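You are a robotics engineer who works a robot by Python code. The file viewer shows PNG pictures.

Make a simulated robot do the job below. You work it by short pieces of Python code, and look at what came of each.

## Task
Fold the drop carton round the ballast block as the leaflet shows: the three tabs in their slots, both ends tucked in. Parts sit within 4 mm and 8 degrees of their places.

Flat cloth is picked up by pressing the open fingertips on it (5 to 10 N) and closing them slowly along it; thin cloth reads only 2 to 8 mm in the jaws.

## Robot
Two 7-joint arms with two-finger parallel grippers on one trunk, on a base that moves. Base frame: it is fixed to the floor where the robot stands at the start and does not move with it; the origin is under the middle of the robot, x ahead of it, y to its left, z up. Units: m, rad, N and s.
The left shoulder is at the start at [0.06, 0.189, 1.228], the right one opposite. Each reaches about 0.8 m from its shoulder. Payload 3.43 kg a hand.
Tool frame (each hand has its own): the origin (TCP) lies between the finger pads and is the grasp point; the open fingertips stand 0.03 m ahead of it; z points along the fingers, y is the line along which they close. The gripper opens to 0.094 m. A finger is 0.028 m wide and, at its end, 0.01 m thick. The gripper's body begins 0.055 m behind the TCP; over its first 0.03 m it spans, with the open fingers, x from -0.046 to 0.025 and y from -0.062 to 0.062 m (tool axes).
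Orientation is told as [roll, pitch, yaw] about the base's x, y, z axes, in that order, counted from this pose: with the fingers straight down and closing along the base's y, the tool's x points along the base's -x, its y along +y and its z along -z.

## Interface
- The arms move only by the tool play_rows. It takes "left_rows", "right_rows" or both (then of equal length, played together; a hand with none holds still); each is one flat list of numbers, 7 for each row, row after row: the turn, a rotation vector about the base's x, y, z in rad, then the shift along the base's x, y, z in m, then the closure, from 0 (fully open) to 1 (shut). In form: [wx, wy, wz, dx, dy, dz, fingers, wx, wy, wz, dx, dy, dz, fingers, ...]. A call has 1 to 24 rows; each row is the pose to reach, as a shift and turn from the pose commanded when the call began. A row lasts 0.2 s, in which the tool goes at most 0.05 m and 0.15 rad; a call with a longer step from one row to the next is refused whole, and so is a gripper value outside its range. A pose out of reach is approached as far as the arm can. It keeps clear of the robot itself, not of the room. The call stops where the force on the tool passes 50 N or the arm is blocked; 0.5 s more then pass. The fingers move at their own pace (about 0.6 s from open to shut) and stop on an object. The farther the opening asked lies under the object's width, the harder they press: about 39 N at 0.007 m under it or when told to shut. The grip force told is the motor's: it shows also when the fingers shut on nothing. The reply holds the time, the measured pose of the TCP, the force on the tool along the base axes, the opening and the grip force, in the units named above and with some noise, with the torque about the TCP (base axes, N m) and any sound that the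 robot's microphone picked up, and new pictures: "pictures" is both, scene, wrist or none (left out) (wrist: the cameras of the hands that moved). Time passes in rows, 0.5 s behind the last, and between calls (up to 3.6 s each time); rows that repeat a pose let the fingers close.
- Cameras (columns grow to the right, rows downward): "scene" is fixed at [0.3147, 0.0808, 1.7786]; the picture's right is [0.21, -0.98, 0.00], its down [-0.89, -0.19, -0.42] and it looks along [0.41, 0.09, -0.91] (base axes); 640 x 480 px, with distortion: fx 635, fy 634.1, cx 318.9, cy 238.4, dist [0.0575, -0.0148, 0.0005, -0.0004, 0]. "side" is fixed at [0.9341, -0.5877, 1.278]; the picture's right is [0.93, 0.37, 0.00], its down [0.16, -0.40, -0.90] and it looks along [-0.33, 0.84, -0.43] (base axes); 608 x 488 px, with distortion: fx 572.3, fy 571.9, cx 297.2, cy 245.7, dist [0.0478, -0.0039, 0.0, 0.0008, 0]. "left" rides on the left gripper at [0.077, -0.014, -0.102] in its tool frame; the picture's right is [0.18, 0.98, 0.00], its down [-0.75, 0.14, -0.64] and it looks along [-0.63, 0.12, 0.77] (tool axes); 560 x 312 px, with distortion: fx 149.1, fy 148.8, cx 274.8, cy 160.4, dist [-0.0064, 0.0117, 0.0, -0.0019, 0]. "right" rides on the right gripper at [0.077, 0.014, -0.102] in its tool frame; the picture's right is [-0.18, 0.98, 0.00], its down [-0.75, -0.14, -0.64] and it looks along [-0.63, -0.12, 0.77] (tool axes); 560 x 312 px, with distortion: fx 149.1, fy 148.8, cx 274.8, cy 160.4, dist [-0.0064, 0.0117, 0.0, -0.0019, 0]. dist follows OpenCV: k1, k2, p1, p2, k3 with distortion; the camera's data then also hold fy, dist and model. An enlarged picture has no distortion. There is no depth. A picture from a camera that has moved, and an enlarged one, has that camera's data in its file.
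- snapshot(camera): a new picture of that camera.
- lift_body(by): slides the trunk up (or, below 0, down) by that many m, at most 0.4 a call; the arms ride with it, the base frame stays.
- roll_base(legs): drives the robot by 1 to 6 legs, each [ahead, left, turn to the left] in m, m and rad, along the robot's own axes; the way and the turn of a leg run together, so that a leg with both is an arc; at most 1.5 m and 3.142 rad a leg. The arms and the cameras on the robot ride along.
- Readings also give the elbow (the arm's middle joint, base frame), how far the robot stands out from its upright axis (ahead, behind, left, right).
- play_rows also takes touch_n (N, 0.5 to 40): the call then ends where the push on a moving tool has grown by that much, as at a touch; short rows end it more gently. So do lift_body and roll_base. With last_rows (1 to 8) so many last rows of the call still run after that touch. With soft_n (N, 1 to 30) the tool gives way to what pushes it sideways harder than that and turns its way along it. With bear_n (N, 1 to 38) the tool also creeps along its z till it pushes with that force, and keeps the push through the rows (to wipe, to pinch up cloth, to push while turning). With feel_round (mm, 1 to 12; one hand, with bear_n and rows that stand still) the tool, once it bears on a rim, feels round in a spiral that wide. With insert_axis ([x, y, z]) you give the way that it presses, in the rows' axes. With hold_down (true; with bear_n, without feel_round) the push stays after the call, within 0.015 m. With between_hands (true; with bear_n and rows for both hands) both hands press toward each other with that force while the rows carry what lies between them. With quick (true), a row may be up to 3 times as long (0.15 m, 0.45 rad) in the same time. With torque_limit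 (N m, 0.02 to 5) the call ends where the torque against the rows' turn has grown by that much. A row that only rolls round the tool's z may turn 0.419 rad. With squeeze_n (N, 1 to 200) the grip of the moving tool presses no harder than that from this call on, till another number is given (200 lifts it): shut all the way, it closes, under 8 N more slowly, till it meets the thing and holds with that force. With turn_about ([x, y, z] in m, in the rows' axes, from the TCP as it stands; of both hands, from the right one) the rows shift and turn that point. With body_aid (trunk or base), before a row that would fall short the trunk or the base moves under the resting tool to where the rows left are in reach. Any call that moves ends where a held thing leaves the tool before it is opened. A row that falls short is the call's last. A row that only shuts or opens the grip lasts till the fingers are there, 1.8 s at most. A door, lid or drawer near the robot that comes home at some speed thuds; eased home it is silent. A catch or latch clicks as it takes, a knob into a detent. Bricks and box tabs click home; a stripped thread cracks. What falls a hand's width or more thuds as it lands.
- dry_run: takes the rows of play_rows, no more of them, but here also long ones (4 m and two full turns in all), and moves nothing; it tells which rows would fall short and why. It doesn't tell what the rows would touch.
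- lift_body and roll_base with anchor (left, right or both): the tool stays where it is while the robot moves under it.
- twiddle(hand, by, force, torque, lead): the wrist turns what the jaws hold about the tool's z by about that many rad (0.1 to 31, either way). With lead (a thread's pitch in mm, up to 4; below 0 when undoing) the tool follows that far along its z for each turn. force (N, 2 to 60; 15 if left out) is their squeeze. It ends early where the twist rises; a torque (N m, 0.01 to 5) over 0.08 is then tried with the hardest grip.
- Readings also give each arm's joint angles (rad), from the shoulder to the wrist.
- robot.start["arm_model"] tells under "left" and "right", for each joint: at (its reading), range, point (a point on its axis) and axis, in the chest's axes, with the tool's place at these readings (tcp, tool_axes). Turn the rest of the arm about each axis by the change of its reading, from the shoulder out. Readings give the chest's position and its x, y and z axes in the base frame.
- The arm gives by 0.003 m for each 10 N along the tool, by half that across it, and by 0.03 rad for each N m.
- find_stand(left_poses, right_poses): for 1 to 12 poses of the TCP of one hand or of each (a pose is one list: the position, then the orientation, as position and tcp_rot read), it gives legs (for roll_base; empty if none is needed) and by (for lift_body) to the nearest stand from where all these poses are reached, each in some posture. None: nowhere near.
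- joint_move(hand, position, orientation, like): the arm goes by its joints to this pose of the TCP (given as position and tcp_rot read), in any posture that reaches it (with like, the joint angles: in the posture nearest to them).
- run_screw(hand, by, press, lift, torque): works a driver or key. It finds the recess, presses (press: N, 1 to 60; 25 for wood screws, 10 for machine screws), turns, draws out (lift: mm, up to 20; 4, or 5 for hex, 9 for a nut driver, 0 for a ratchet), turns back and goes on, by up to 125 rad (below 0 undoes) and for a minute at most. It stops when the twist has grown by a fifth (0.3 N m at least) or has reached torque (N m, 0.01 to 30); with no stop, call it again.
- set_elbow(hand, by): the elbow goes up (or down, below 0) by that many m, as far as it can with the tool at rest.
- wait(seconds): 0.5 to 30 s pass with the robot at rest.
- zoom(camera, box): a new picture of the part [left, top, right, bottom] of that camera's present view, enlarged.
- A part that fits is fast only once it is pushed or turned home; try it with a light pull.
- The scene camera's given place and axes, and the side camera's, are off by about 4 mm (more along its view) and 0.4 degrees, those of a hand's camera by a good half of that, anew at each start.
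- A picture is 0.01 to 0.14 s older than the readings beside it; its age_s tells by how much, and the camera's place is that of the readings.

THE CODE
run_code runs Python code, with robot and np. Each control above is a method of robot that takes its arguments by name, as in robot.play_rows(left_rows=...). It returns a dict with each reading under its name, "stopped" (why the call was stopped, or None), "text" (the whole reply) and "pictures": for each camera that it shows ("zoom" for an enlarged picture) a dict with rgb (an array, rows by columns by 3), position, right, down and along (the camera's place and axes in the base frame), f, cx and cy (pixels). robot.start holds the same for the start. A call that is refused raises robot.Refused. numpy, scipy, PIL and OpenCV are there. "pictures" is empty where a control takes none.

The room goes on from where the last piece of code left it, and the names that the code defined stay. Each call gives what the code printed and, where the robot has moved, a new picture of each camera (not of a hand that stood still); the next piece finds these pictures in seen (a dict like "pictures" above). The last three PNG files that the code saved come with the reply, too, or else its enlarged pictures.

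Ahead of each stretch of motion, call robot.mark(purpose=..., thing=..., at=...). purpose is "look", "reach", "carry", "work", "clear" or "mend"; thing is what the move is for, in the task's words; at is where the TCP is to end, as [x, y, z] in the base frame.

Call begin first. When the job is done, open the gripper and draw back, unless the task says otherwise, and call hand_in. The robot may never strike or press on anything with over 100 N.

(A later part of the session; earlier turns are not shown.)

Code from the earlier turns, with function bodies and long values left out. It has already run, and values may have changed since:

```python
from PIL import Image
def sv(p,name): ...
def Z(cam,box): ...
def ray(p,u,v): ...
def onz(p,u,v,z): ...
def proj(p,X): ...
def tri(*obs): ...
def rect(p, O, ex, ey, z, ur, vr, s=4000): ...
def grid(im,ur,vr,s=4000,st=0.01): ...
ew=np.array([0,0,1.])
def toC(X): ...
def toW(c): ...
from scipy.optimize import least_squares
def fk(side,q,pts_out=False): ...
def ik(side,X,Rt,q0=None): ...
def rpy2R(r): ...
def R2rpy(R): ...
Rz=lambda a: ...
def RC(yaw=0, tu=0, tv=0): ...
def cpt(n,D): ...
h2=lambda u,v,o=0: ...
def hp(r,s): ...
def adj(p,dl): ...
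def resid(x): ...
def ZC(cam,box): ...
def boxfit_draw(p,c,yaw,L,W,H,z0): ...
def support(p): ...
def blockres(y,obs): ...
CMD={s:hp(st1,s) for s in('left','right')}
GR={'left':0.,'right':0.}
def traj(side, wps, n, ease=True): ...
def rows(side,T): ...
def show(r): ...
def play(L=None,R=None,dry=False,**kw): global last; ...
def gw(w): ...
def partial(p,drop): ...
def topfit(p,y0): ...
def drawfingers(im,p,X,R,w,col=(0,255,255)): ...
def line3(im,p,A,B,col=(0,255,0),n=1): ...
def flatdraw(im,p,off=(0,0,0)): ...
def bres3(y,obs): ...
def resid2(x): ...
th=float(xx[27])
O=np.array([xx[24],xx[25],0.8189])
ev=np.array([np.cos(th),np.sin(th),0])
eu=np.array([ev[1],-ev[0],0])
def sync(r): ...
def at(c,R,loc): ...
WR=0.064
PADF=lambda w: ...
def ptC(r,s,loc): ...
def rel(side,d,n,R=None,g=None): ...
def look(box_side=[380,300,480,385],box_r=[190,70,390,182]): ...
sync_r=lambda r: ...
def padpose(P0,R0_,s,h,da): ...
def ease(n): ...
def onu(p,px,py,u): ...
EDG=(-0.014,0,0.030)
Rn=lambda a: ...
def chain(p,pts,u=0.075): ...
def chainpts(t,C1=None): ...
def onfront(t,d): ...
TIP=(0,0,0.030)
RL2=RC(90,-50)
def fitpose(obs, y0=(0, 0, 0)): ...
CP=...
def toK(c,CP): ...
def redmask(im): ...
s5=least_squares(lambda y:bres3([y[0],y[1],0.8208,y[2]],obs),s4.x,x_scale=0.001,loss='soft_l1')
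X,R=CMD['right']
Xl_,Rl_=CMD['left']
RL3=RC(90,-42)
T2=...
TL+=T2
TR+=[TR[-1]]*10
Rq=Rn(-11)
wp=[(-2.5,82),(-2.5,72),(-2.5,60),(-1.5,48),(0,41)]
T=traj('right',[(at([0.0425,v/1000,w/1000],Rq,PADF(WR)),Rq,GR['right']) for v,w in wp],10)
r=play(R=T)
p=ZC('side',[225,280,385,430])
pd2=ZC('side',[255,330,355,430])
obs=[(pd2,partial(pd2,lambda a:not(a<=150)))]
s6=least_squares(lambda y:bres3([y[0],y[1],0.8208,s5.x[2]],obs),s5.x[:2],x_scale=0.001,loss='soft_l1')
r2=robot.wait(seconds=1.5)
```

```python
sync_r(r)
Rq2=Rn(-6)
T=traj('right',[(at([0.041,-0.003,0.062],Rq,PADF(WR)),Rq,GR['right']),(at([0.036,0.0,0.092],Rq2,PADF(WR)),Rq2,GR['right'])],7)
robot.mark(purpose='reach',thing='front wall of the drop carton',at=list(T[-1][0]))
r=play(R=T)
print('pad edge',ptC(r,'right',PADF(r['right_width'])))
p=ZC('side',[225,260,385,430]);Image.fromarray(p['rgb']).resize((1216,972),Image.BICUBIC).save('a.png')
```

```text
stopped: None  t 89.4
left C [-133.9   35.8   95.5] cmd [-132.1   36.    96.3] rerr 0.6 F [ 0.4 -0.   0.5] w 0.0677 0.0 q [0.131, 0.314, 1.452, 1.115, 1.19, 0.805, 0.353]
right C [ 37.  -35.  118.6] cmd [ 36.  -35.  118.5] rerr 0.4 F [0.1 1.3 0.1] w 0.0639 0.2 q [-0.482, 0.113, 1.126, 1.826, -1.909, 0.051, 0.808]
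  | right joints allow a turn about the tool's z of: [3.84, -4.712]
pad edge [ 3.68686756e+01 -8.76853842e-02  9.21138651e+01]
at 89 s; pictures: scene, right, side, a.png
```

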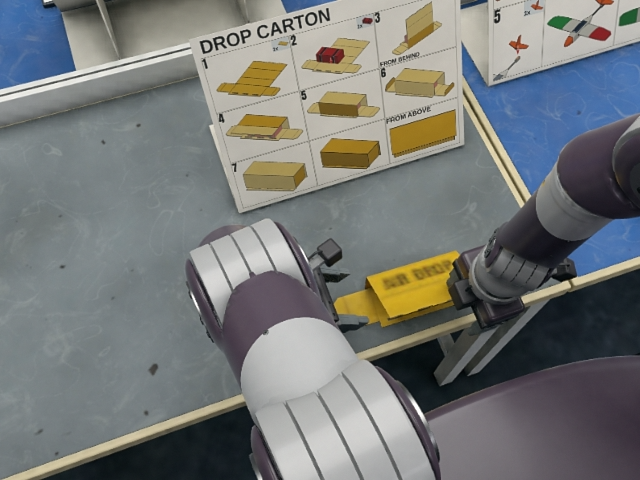

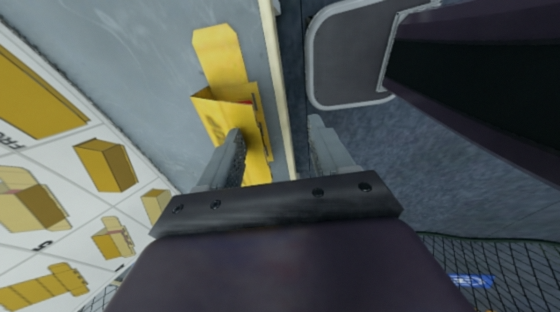

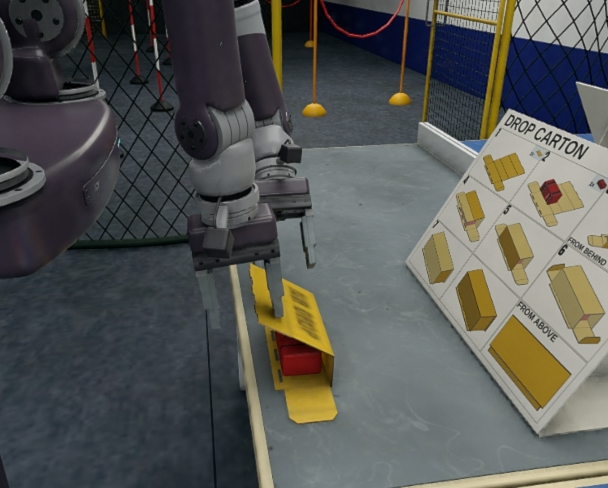

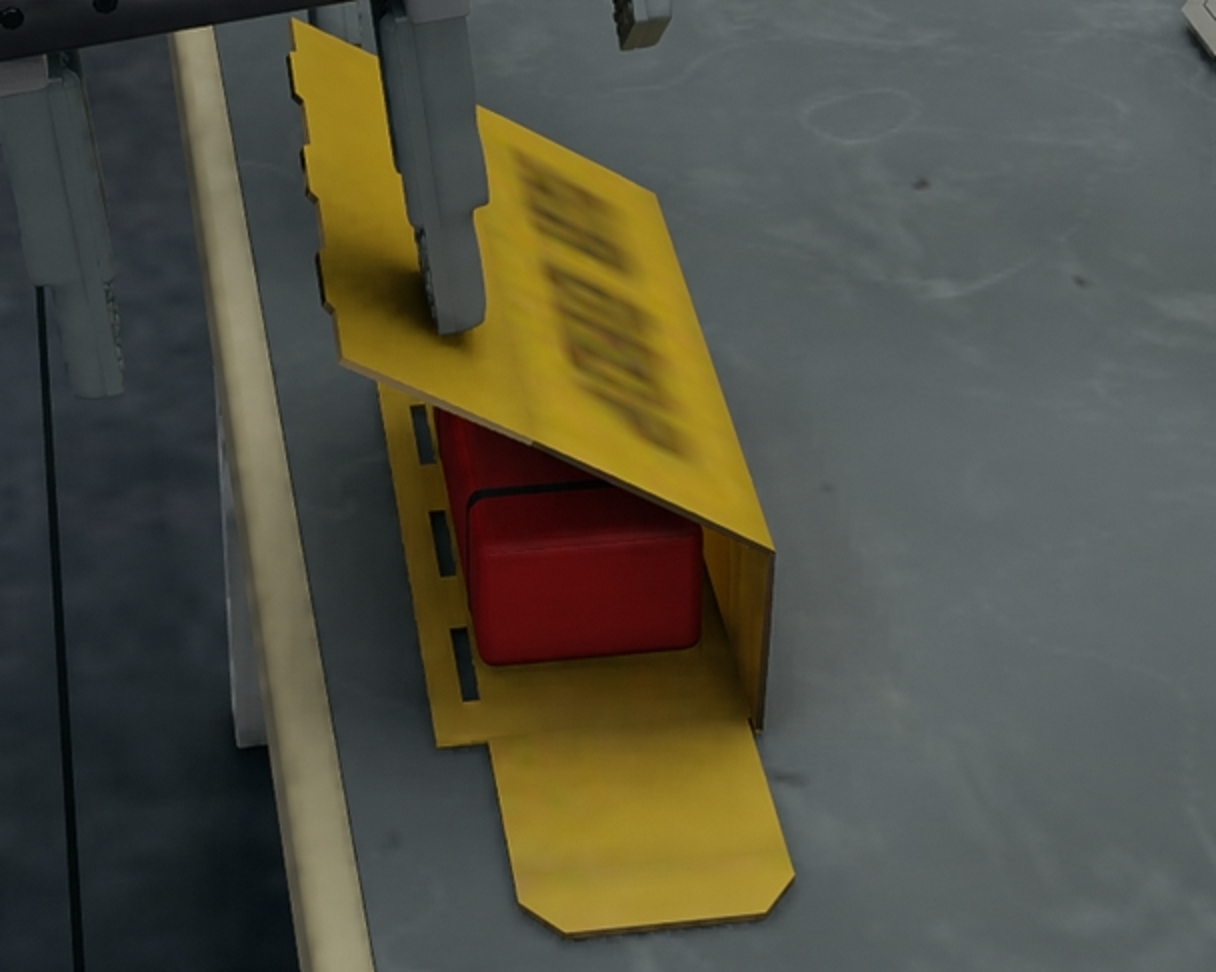

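```python
chain(p,[h2(762,728),h2(774,550),h2(535,440),h2(343,358)])
CMD['left']=hp(r,'left');GR['left']=1.0
wp=[(-106,32,88),(-72,27,99),(-46,25,92),(-45,27,70),(-45,29,52)]
TL=traj('left',[(at(np.array(c)/1000,RL3,EDG),RL3,1.0) for c in wp],15)
play(L=TL,dry=True)
robot.mark(purpose='work',thing='lid of the drop carton',at=list(TL[-1][0]))
r=play(L=TL)
print(ptC(r,'left',EDG))
p=ZC('side',[225,260,385,430]);Image.fromarray(p['rgb']).resize((1216,972),Image.BICUBIC).save('a.png')
```

```text
[[66.6, 1.2], [68.0, 47.8], [17.5, 81.1], [-20.9, 104.9]] len [46.6 60.5 45.1] abs [ 88.3 146.6 148.2] creases [88.3 58.3  1.6]
every row is in reach
stopped: None  t 92.9
left C [-53.7  28.9  82.8] cmd [-54.7  29.   83.7] rerr 0.6 F [-0.7  0.1  0.6] w 0.0 30.1 q [-0.133, 0.347, 1.48, 1.068, 1.422, 0.74, 0.374]
right C [ 37.3 -35.3 118.4] cmd [ 36.  -35.  118.5] rerr 0.4 F [-0.3  0.2 -0.3] w 0.0639 0.1 q [-0.48, 0.113, 1.129, 1.82, -1.909, 0.051, 0.808]
  | left joints allow a turn about the tool's z of: [3.491, -3.142]
[-43.92202189  28.63895592  51.18673928]
at 93 s; pictures: scene, left, side, a.png
```

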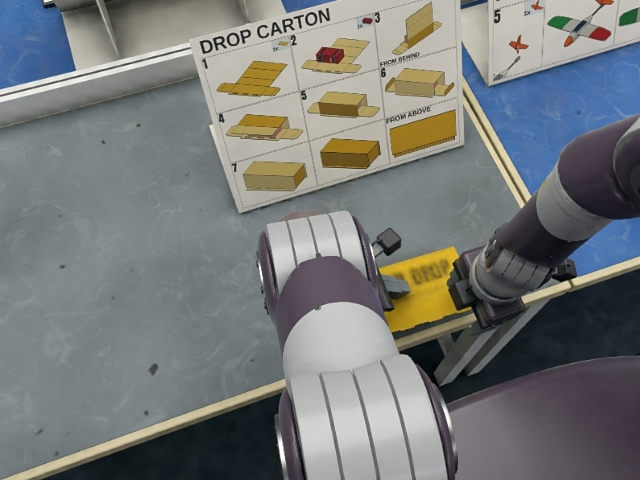

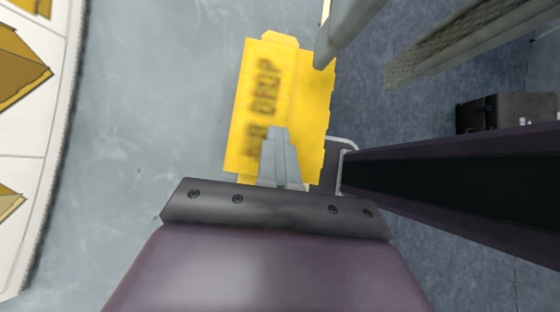

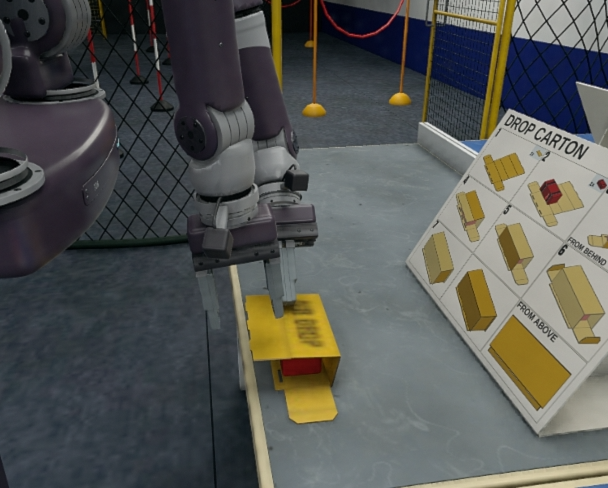

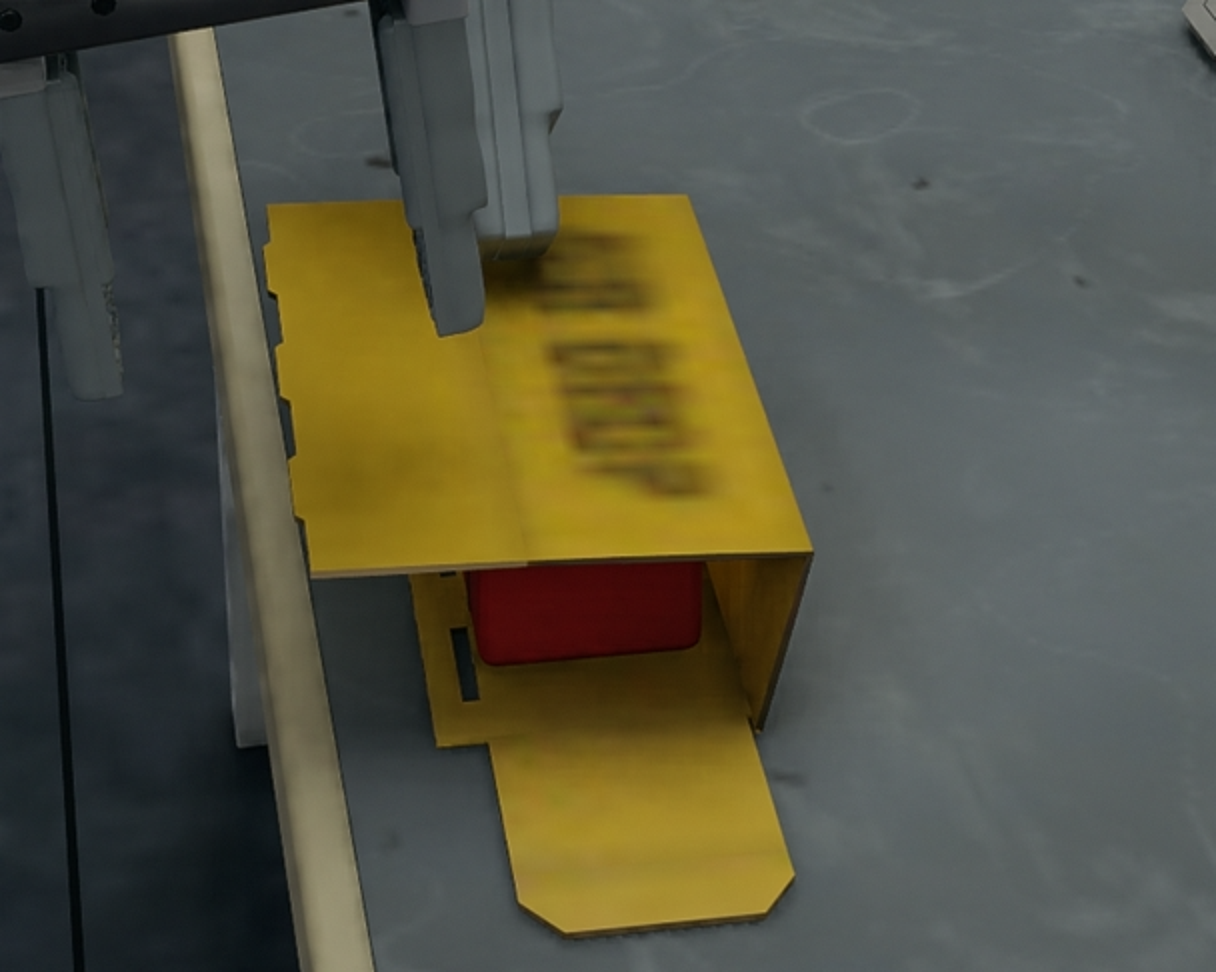

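```python
def rebase(CP):
    global O,th,eu,ev
    O=toW([CP[0]/1000,CP[1]/1000,0]);th=th+np.radians(CP[2])
    ev=np.array([np.cos(th),np.sin(th),0]);eu=np.array([ev[1],-ev[0],0])
rebase(CP)
chain(p,[h2(763,729),h2(812,552),h2(526,562),h2(311,572)])
print(ptC(r,'left',EDG),ptC(r,'right',PADF(WR)))
NEAR=lambda w:(0,w/2,0.030)
Rs=RC(90)
def strad(vfar,wtip,width,R=None,u=35):
    R=Rs if R is None else R
    return (at(np.array([u,vfar,wtip])/1000,R,PADF(width/1000)),R,gw(width/1000))
sync(r)
TR=traj('right',[strad(45,86,94),strad(80,72,94),strad(84,56,94)],10)
TR=[(a,b,0.0) for a,b,c in TR]
play(R=TR,dry=True)
```

```text
[[70.0, 1.7], [79.3, 47.2], [18.9, 50.9], [-25.5, 53.0]] len [46.4 60.5 44.4] abs [ 78.5 176.5 177.3] creases [78.5 98.   0.8]
[-43.92978588  29.17612723  51.18673928] [37.8179801   2.14348977 91.91910548]
every row is in reach
at 93 s; pictures: scene, side
```

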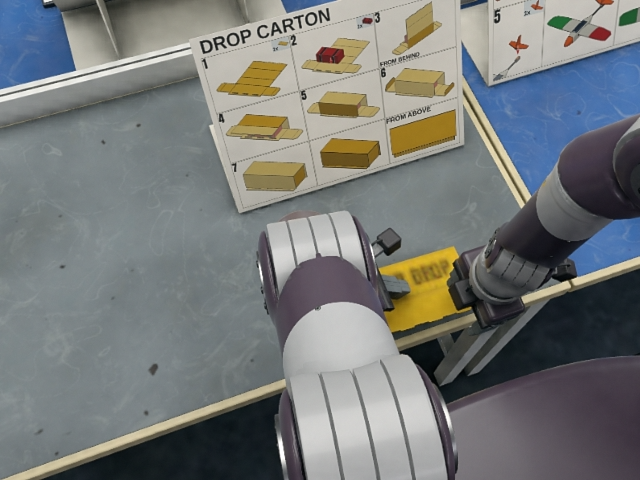

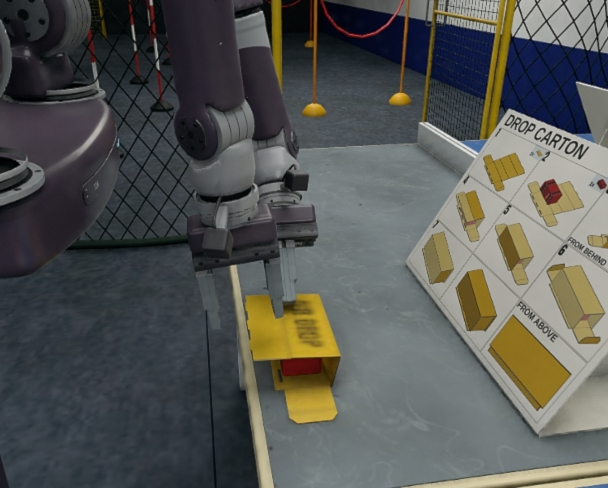

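```python
robot.mark(purpose='reach',thing='front wall of the drop carton',at=list(TR[-1][0]))
r=play(R=TR)
print('far',ptC(r,'right',PADF(r['right_width'])),'near',ptC(r,'right',NEAR(r['right_width'])),'left',ptC(r,'left',EDG))
SB_=[235,290,375,430]
def sidelook(box=None,name='a.png'):
    global p
    p=ZC('side',SB_ if box is None else box);Image.fromarray(p['rgb']).resize((1216,972),Image.BICUBIC).save(name);return p
sidelook();
```

```text
stopped: None  t 95.3
left C [-53.8  29.3  82.9] cmd [-53.8  29.2  82.8] rerr 0.2 F [-0.4 -0.   0.9] w 0.0 30.1 q [-0.134, 0.342, 1.484, 1.07, 1.424, 0.738, 0.372]
right C [35.  38.  86.7] cmd [35. 37. 86.] rerr 0.3 F [ 0.1 -0.2  0.1] w 0.0941 0.0 q [-0.351, 1.002, -0.049, 2.185, -1.888, -0.005, 0.693]
  | right joints allow a turn about the tool's z of: [6.283, -4.538]
far [34.8808044  85.12535034 56.79453376] near [34.7722328  -8.97439883 56.60633624] left [-44.06280167  29.3501154   51.25725781]
at 95 s; pictures: scene, right, side, a.png
```

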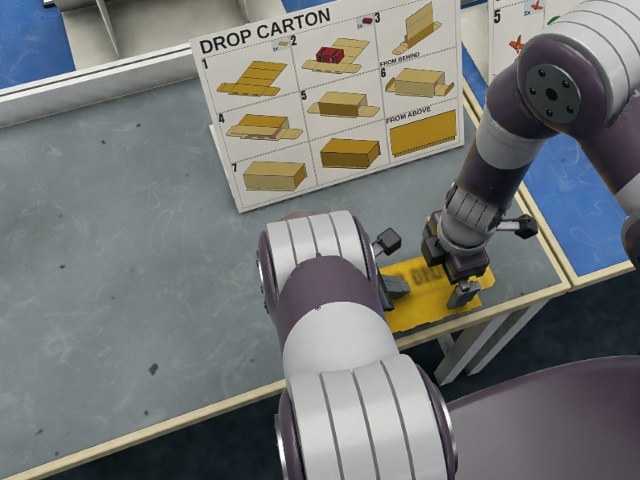

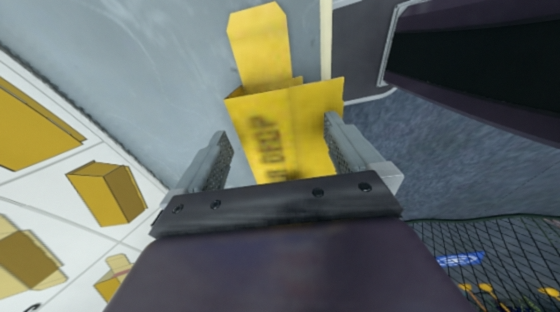

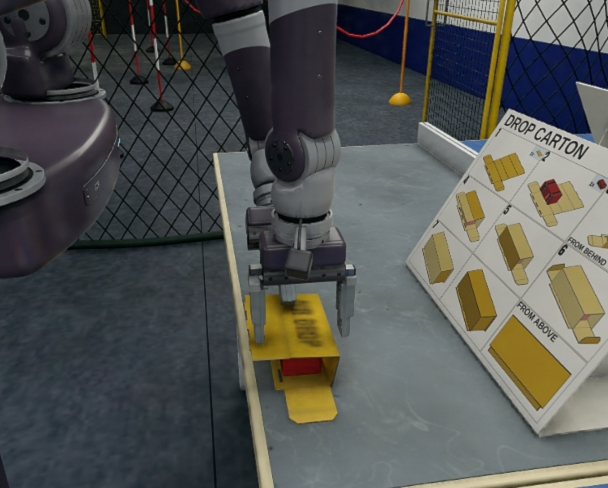

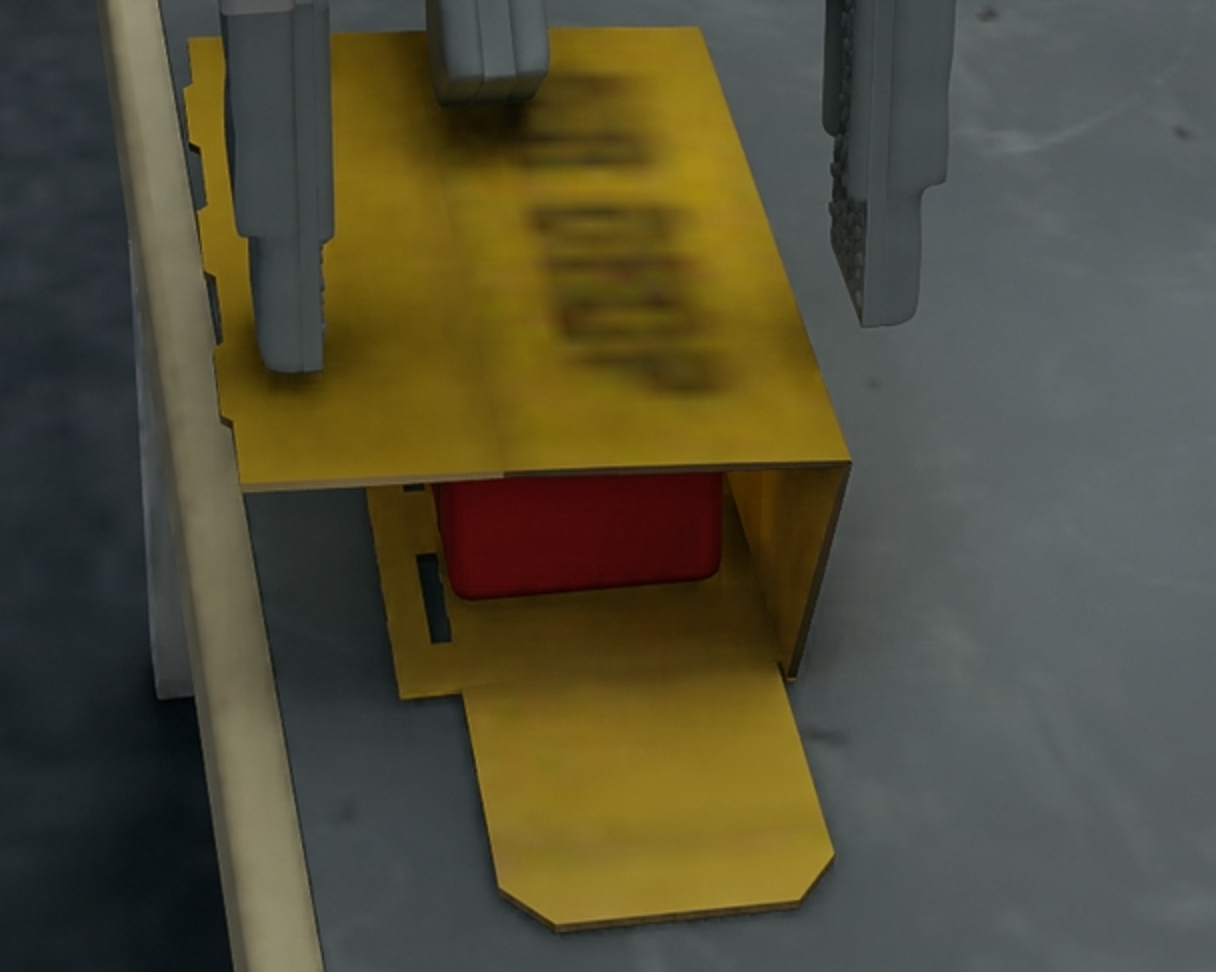

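```python
sync_r(r)
TR=traj('right',[strad(84,46,94),strad(81.5,41,94),strad(75,37.5,94),strad(69.5,33,94),strad(69,27,94),strad(69,21,94)],14)
play(R=TR,dry=True)
robot.mark(purpose='work',thing='front wall of the drop carton',at=list(TR[-1][0]))
r=play(R=TR)
def rep(): print('far',ptC(r,'right',PADF(r['right_width'])).round(1),'near',ptC(r,'right',NEAR(r['right_width'])).round(1),'left',ptC(r,'left',EDG).round(1))
rep();sidelook();
```

```text
every row is in reach
stopped: None  t 98.4
left C [-53.7  29.3  82.6] cmd [-53.8  29.2  82.8] rerr 0.2 F [-0.2  0.   0. ] w 0.0 30.8 q [-0.134, 0.344, 1.484, 1.068, 1.426, 0.737, 0.37]
right C [36.4 20.1 51.5] cmd [35. 22. 51.] rerr 0.4 F [-0.1 -0.8  4. ] w 0.0941 0.1 q [-0.368, 0.744, 0.628, 1.77, -1.843, -0.007, 0.665]
  | right joints allow a turn about the tool's z of: [6.283, -4.538]
far [36.4 67.  21.3] near [ 36.2 -27.1  21.7] left [-43.9  29.4  51. ]
at 98 s; pictures: scene, right, side, a.png
```

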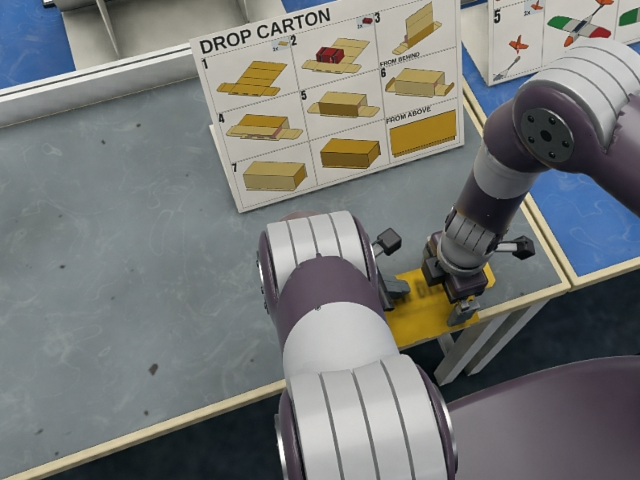

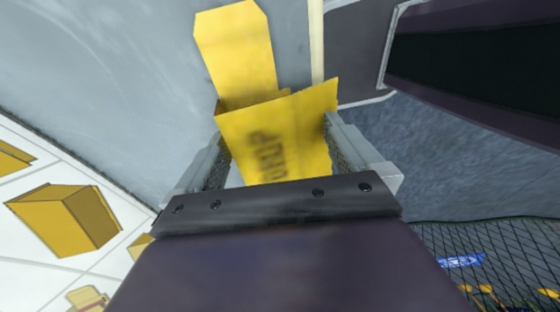

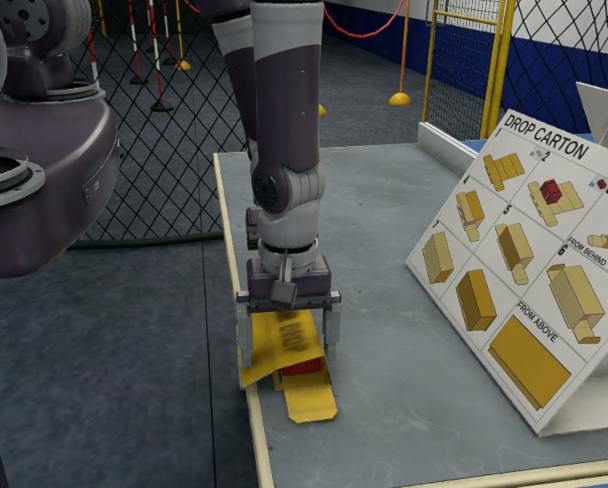

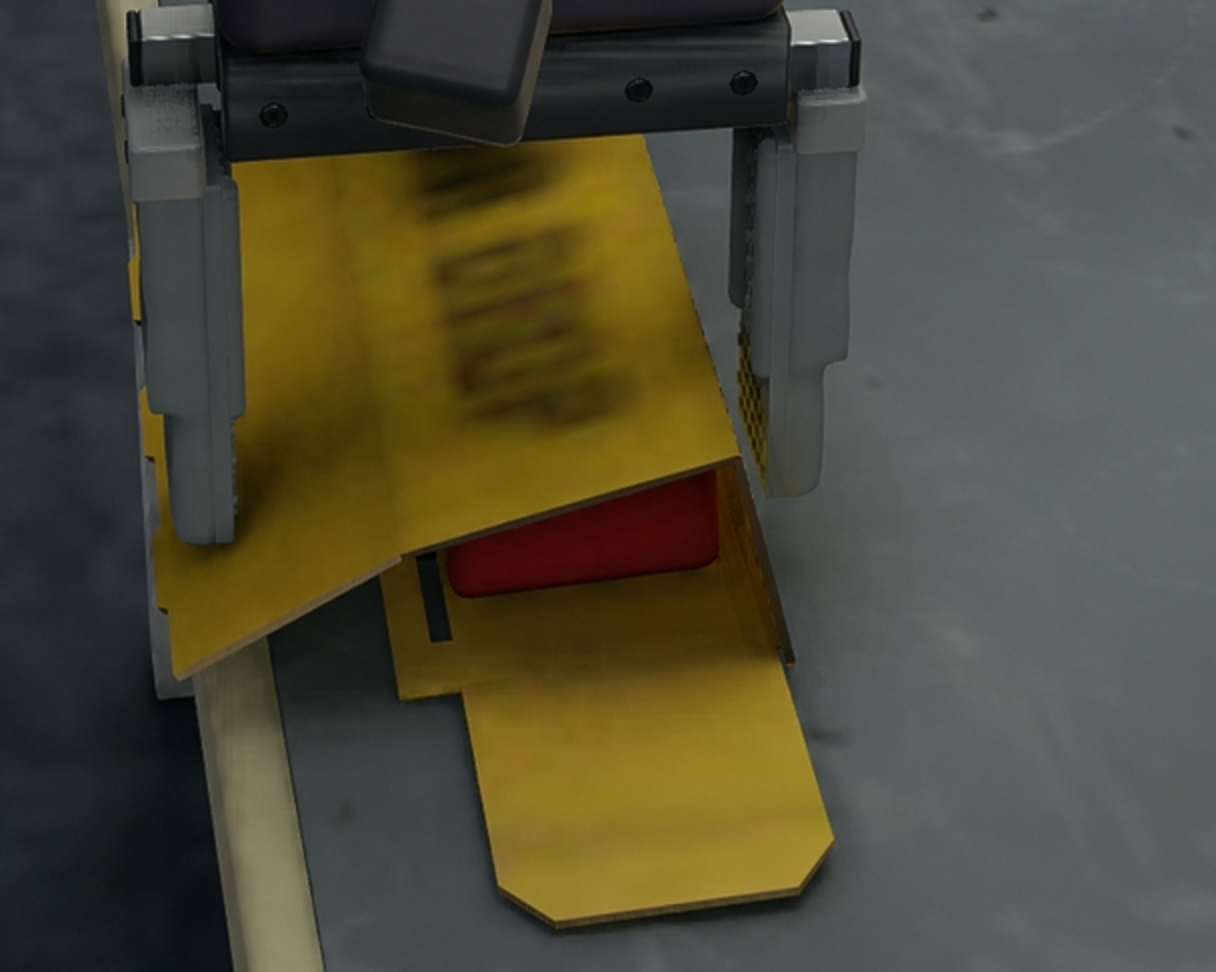

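```python
chain(p,[h2(794,660),h2(740,458),h2(401,555),h2(173,673)])
print(onu(p,*h2(399,694),0.0707))
r2=robot.wait(seconds=1.0);print(r2['right_mean force'])
```

```text
[[69.5, 5.5], [59.0, 50.0], [0.3, 35.8], [-39.5, 15.1]] len [45.8 60.4 44.9] abs [103.3 193.6 207.6] creases [103.3  90.3  14. ]
[70.7       -0.1961713  2.4488092]
[-0.43, -0.22, 3.89]
at 99 s; pictures: scene, side
```

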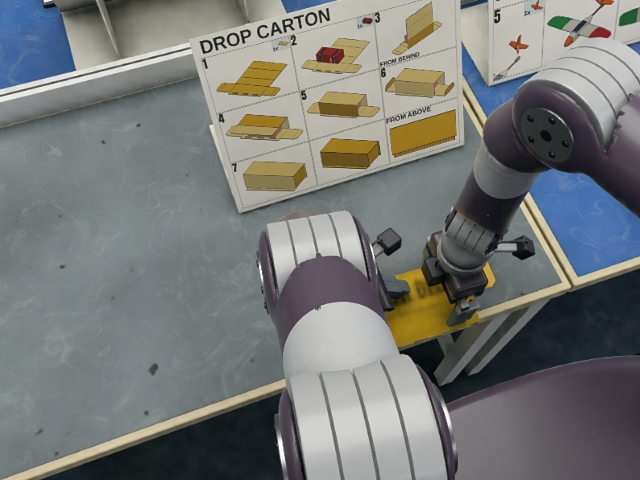

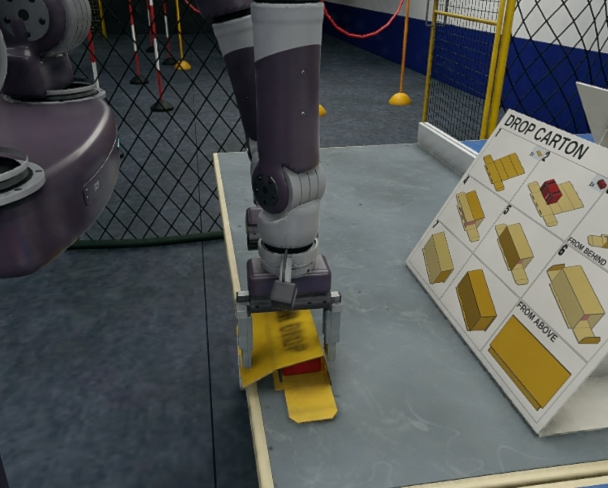

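```python
def closing(steps,w0):
    # steps: (vfar, wtip, width); the arm leads, the fingers follow one row later
    T=[];prev=CMD['right'][0];g=gw(w0/1000)
    for s in steps:
        X,R,g2=strad(*s);T+=[((prev+X)/2,R,g),(X,R,g2)];prev=X;g=g2
    return T
TR=closing([(70,21.5,90.5),(70.3,20.5,87),(70.5,19.5,83.5),(70.5,18.5,80),(70.5,18.5,76.5)],94);TR+=[TR[-1]]*2
robot.mark(purpose='work',thing='front wall of the drop carton',at=list(TR[-1][0]))
r=play(R=TR)
rep();sidelook();
```

```text
stopped: stopped in row 9 (right hand): the held thing left the tool; the commanded pose is now the measured one  t 101.7
left C [-53.8  29.5  82.7] cmd [-53.8  29.2  82.8] rerr 0.2 F [-0.3 -0.5  0.4] w 0.0 29.6 q [-0.134, 0.344, 1.484, 1.068, 1.426, 0.737, 0.37]
right C [36.2 27.6 49.9] cmd [36.2 27.6 49.9] rerr 0.0 F [-1.3 -1.2  2.3] w 0.0826 0.0 q [-0.361, 0.841, 0.471, 1.838, -1.843, -0.003, 0.656]
  | right joints allow a turn about the tool's z of: [6.283, -4.538]
  | stopped in row 9 (right hand): the held thing left the tool; the commanded pose is now the measured one
far [36.2 68.6 19.4] near [ 36.3 -14.   20.4] left [-44.1  29.6  51.1]
at 102 s; pictures: scene, right, side, a.png
```

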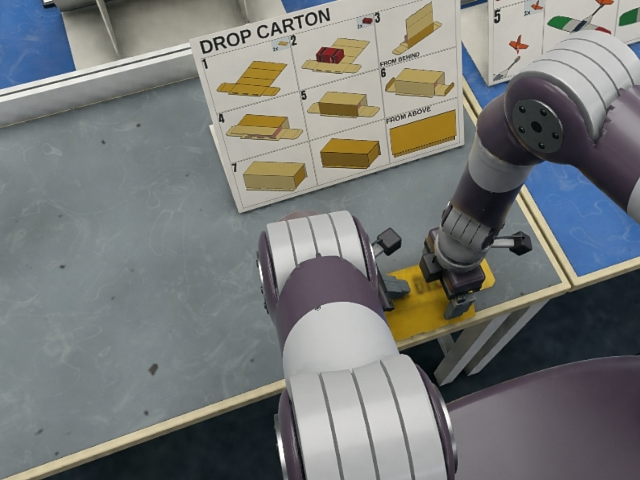

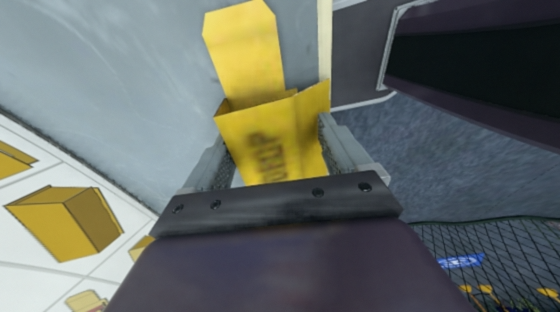

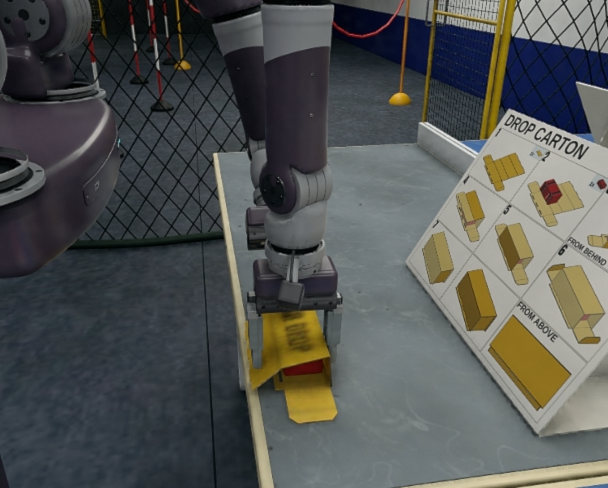

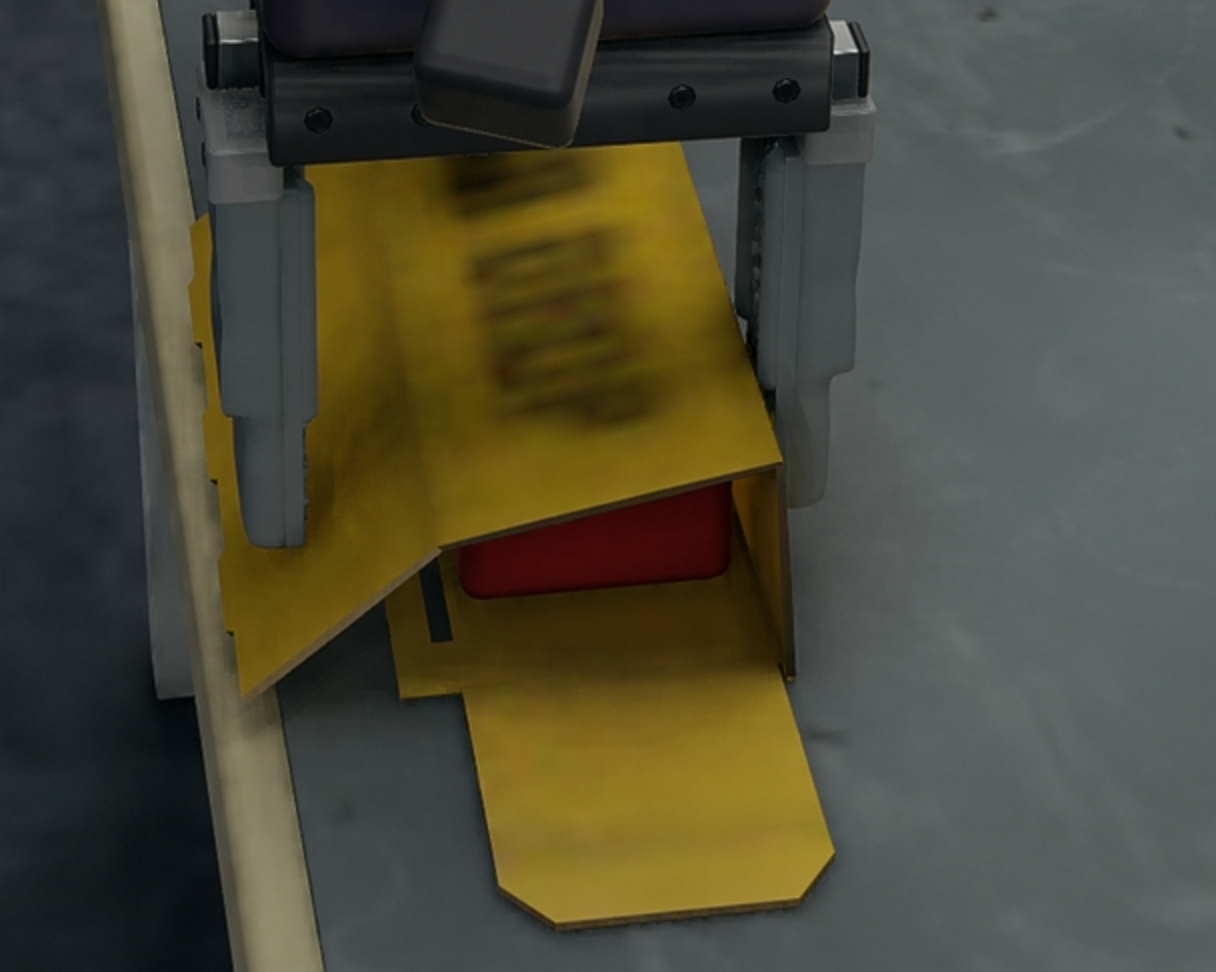

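```python
chain(p,[h2(795,677),h2(782,461),h2(440,547),h2(240,693)])
GR['right']=gw(0.0826)
TR=closing([(70,20,79),(70.5,20.5,75.5),(71,22.5,72)],82.6);TR+=[TR[-1]]*2
robot.mark(purpose='work',thing='front wall of the drop carton',at=list(TR[-1][0]))
r=play(R=TR)
rep();sidelook();
```

```text
[[69.8, 1.7], [66.3, 48.7], [7.0, 36.8], [-28.2, 9.4]] len [47.1 60.5 44.6] abs [ 94.2 191.3 217.9] creases [94.2 97.1 26.6]
stopped: None  t 103.6
left C [-53.8  29.2  82.7] cmd [-53.8  29.2  82.8] rerr 0.2 F [-0.1 -0.5 -0.2] w 0.0 30.2 q [-0.134, 0.346, 1.484, 1.068, 1.426, 0.737, 0.372]
right C [34.3 32.4 53.8] cmd [35.  35.  52.5] rerr 0.4 F [-1.6 -2.1  4.9] w 0.0733 11.3 q [-0.36, 0.881, 0.386, 1.881, -1.84, -0.002, 0.649]
  | left_mean force: [-0.42, 0.22, -0.14]
  | right_mean force: [-3.06, -0.44, 4.72]
  | right joints allow a turn about the tool's z of: [6.283, -4.538]
far [34.4 68.8 23.5] near [34.4 -4.5 24.1] left [-44.1  29.3  51.1]
at 104 s; pictures: scene, right, side, a.png
```

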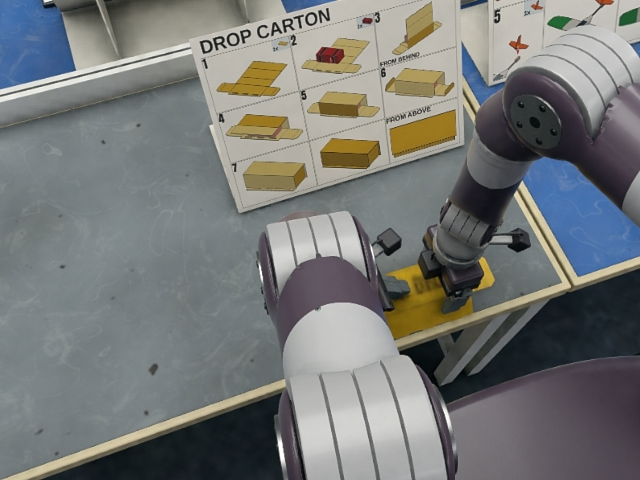

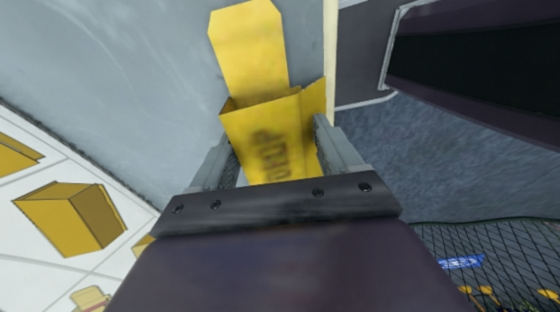

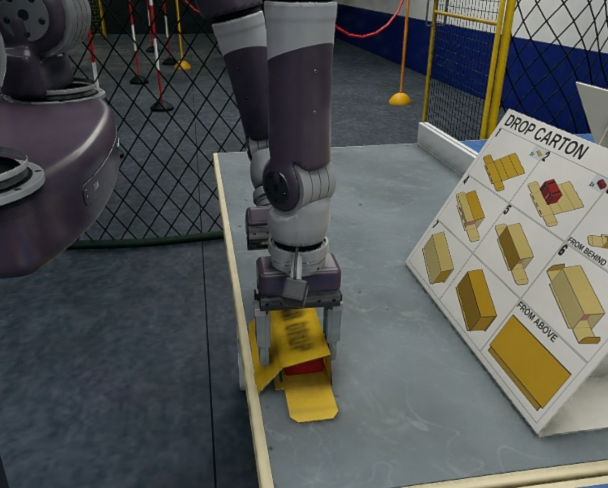

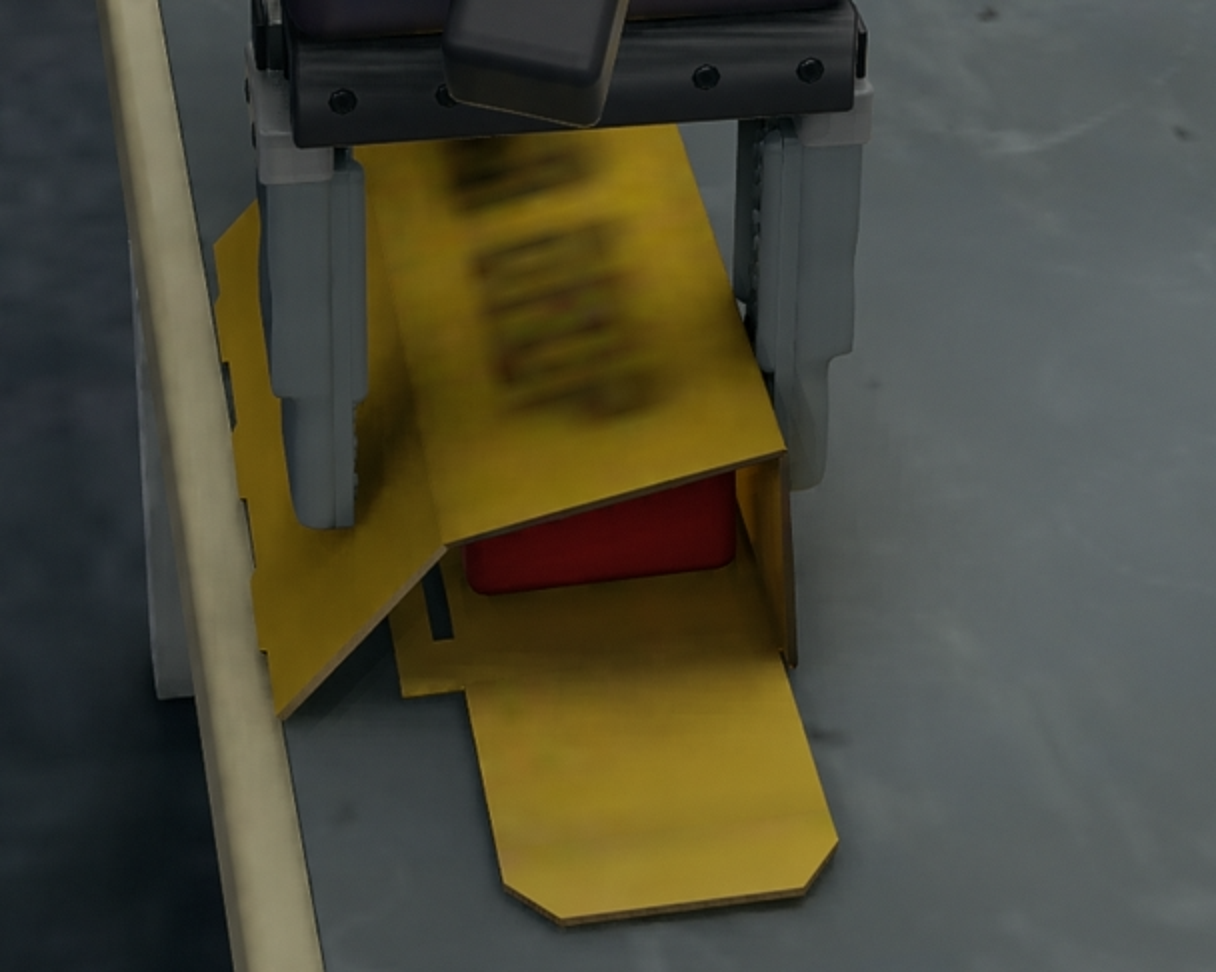

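```python
chain(p,[h2(798,665),h2(785,449),h2(443,546),h2(279,718)])
sync_r(r);R9=RC(90,0,-9)
X,R=CMD['right']
TR=[(X,R,gw(0.082))]
GR['right']=gw(0.082)
T2=traj('right',[(strad(71.5,24,94,RC(90,0,-2))[0],RC(90,0,-2),0),(strad(73.5,24.5,94,R9)[0],R9,0)],8)
TR+=[(a,b,0.0) for a,b,c in T2];TR+=[TR[-1]]*2
play(R=TR,dry=True)
robot.mark(purpose='work',thing='front wall of the drop carton',at=list(TR[-1][0]))
r=play(R=TR)
rep();sidelook();
```

```text
[[70.3, 4.3], [66.8, 51.1], [7.5, 37.0], [-21.6, 3.2]] len [47.  60.9 44.6] abs [ 94.3 193.4 229.2] creases [94.3 99.2 35.8]
every row is in reach
stopped: None  t 107.0
left C [-53.7  29.5  82.6] cmd [-53.8  29.2  82.8] rerr 0.2 F [-0.4 -0.   0. ] w 0.0 30.5 q [-0.134, 0.347, 1.482, 1.066, 1.424, 0.738, 0.372]
right C [36.4 24.9 45.7] cmd [35.  22.4 46.8] rerr 0.3 F [-0.2 -0.7  3.6] w 0.094 0.5 q [-0.412, 0.351, 1.318, 1.346, -1.862, 0.07, 0.724]
  | left_mean force: [-0.13, 0.01, -0.06]
  | right_mean force: [-1.0, -0.42, 3.29]
  | right joints allow a turn about the tool's z of: [3.665, -4.712]
far [36.4 76.1 23.6] near [ 36.3 -16.7   8.6] left [-44.   29.5  51. ]
at 107 s; pictures: scene, right, side, a.png
```

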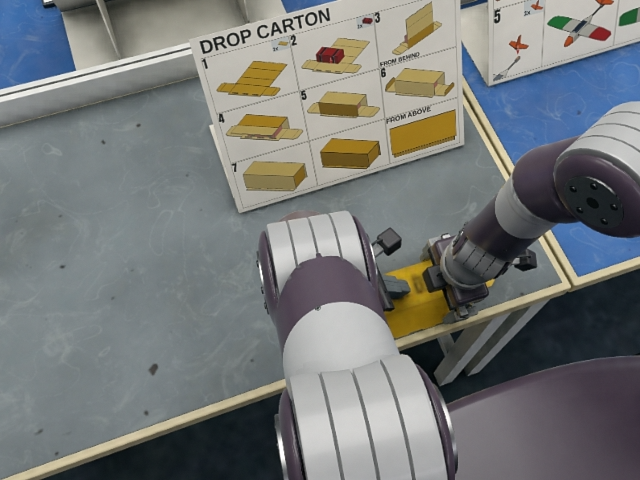

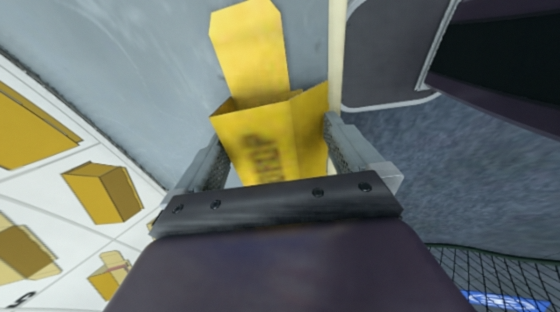

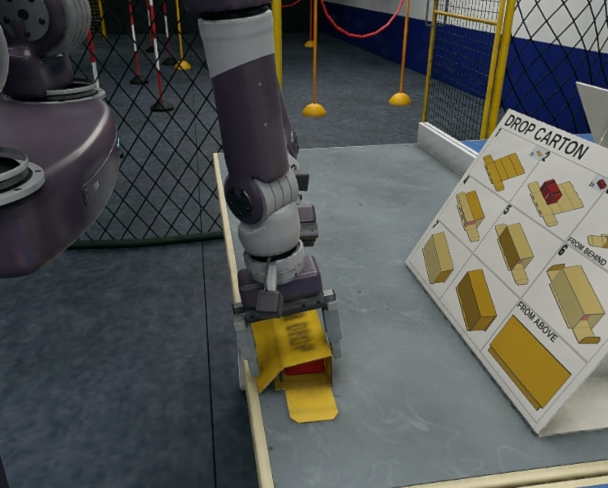

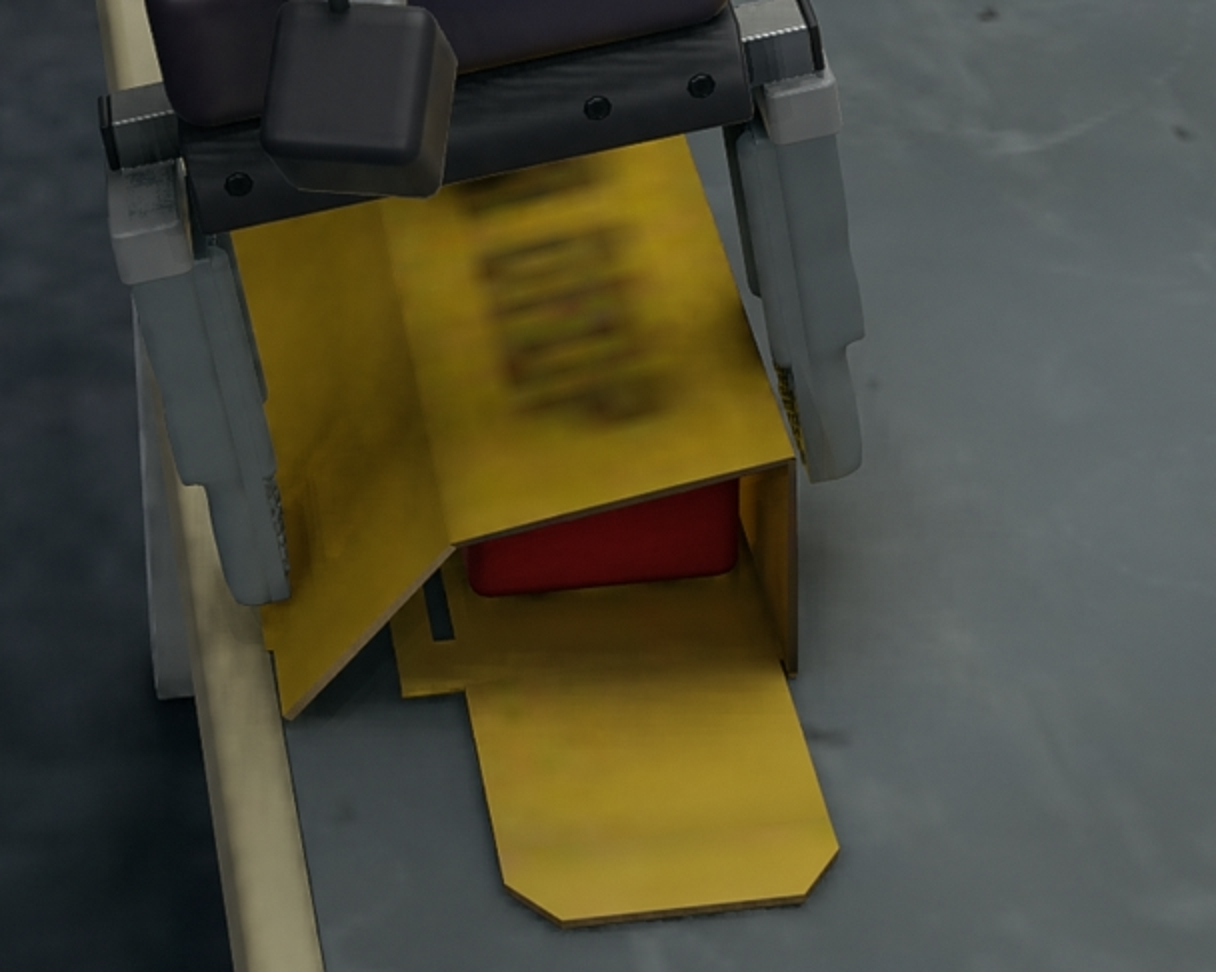

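```python
TR=closing([(73.5,25,90.5,R9),(74.3,25,87,R9),(75,25,83.5,R9),(75.3,25,80,R9),(75.5,25,76.5,R9)],94);TR+=[TR[-1]]*2
robot.mark(purpose='work',thing='front wall of the drop carton',at=list(TR[-1][0]))
r=play(R=TR)
rep();sidelook();
```

```text
stopped: None  t 109.8
left C [-53.7  28.6  82.9] cmd [-53.8  29.2  82.8] rerr 0.2 F [-0.2  0.8  0.4] w 0.0 30.5 q [-0.134, 0.347, 1.482, 1.066, 1.424, 0.737, 0.372]
right C [35.5 31.6 51. ] cmd [35.  33.  48.6] rerr 0.9 F [-0.1 -4.2 14.1] w 0.0784 9.7 q [-0.389, 0.422, 1.182, 1.419, -1.845, 0.052, 0.686]
  | left_mean force: [-0.19, -0.18, 0.46]
  | right_mean force: [-5.17, -2.13, 13.59]
  | right joints allow a turn about the tool's z of: [3.84, -4.712]
far [35.4 74.7 26.9] near [35.3 -2.9 15.8] left [-44.   28.7  51.3]
at 110 s; pictures: scene, right, side, a.png
```

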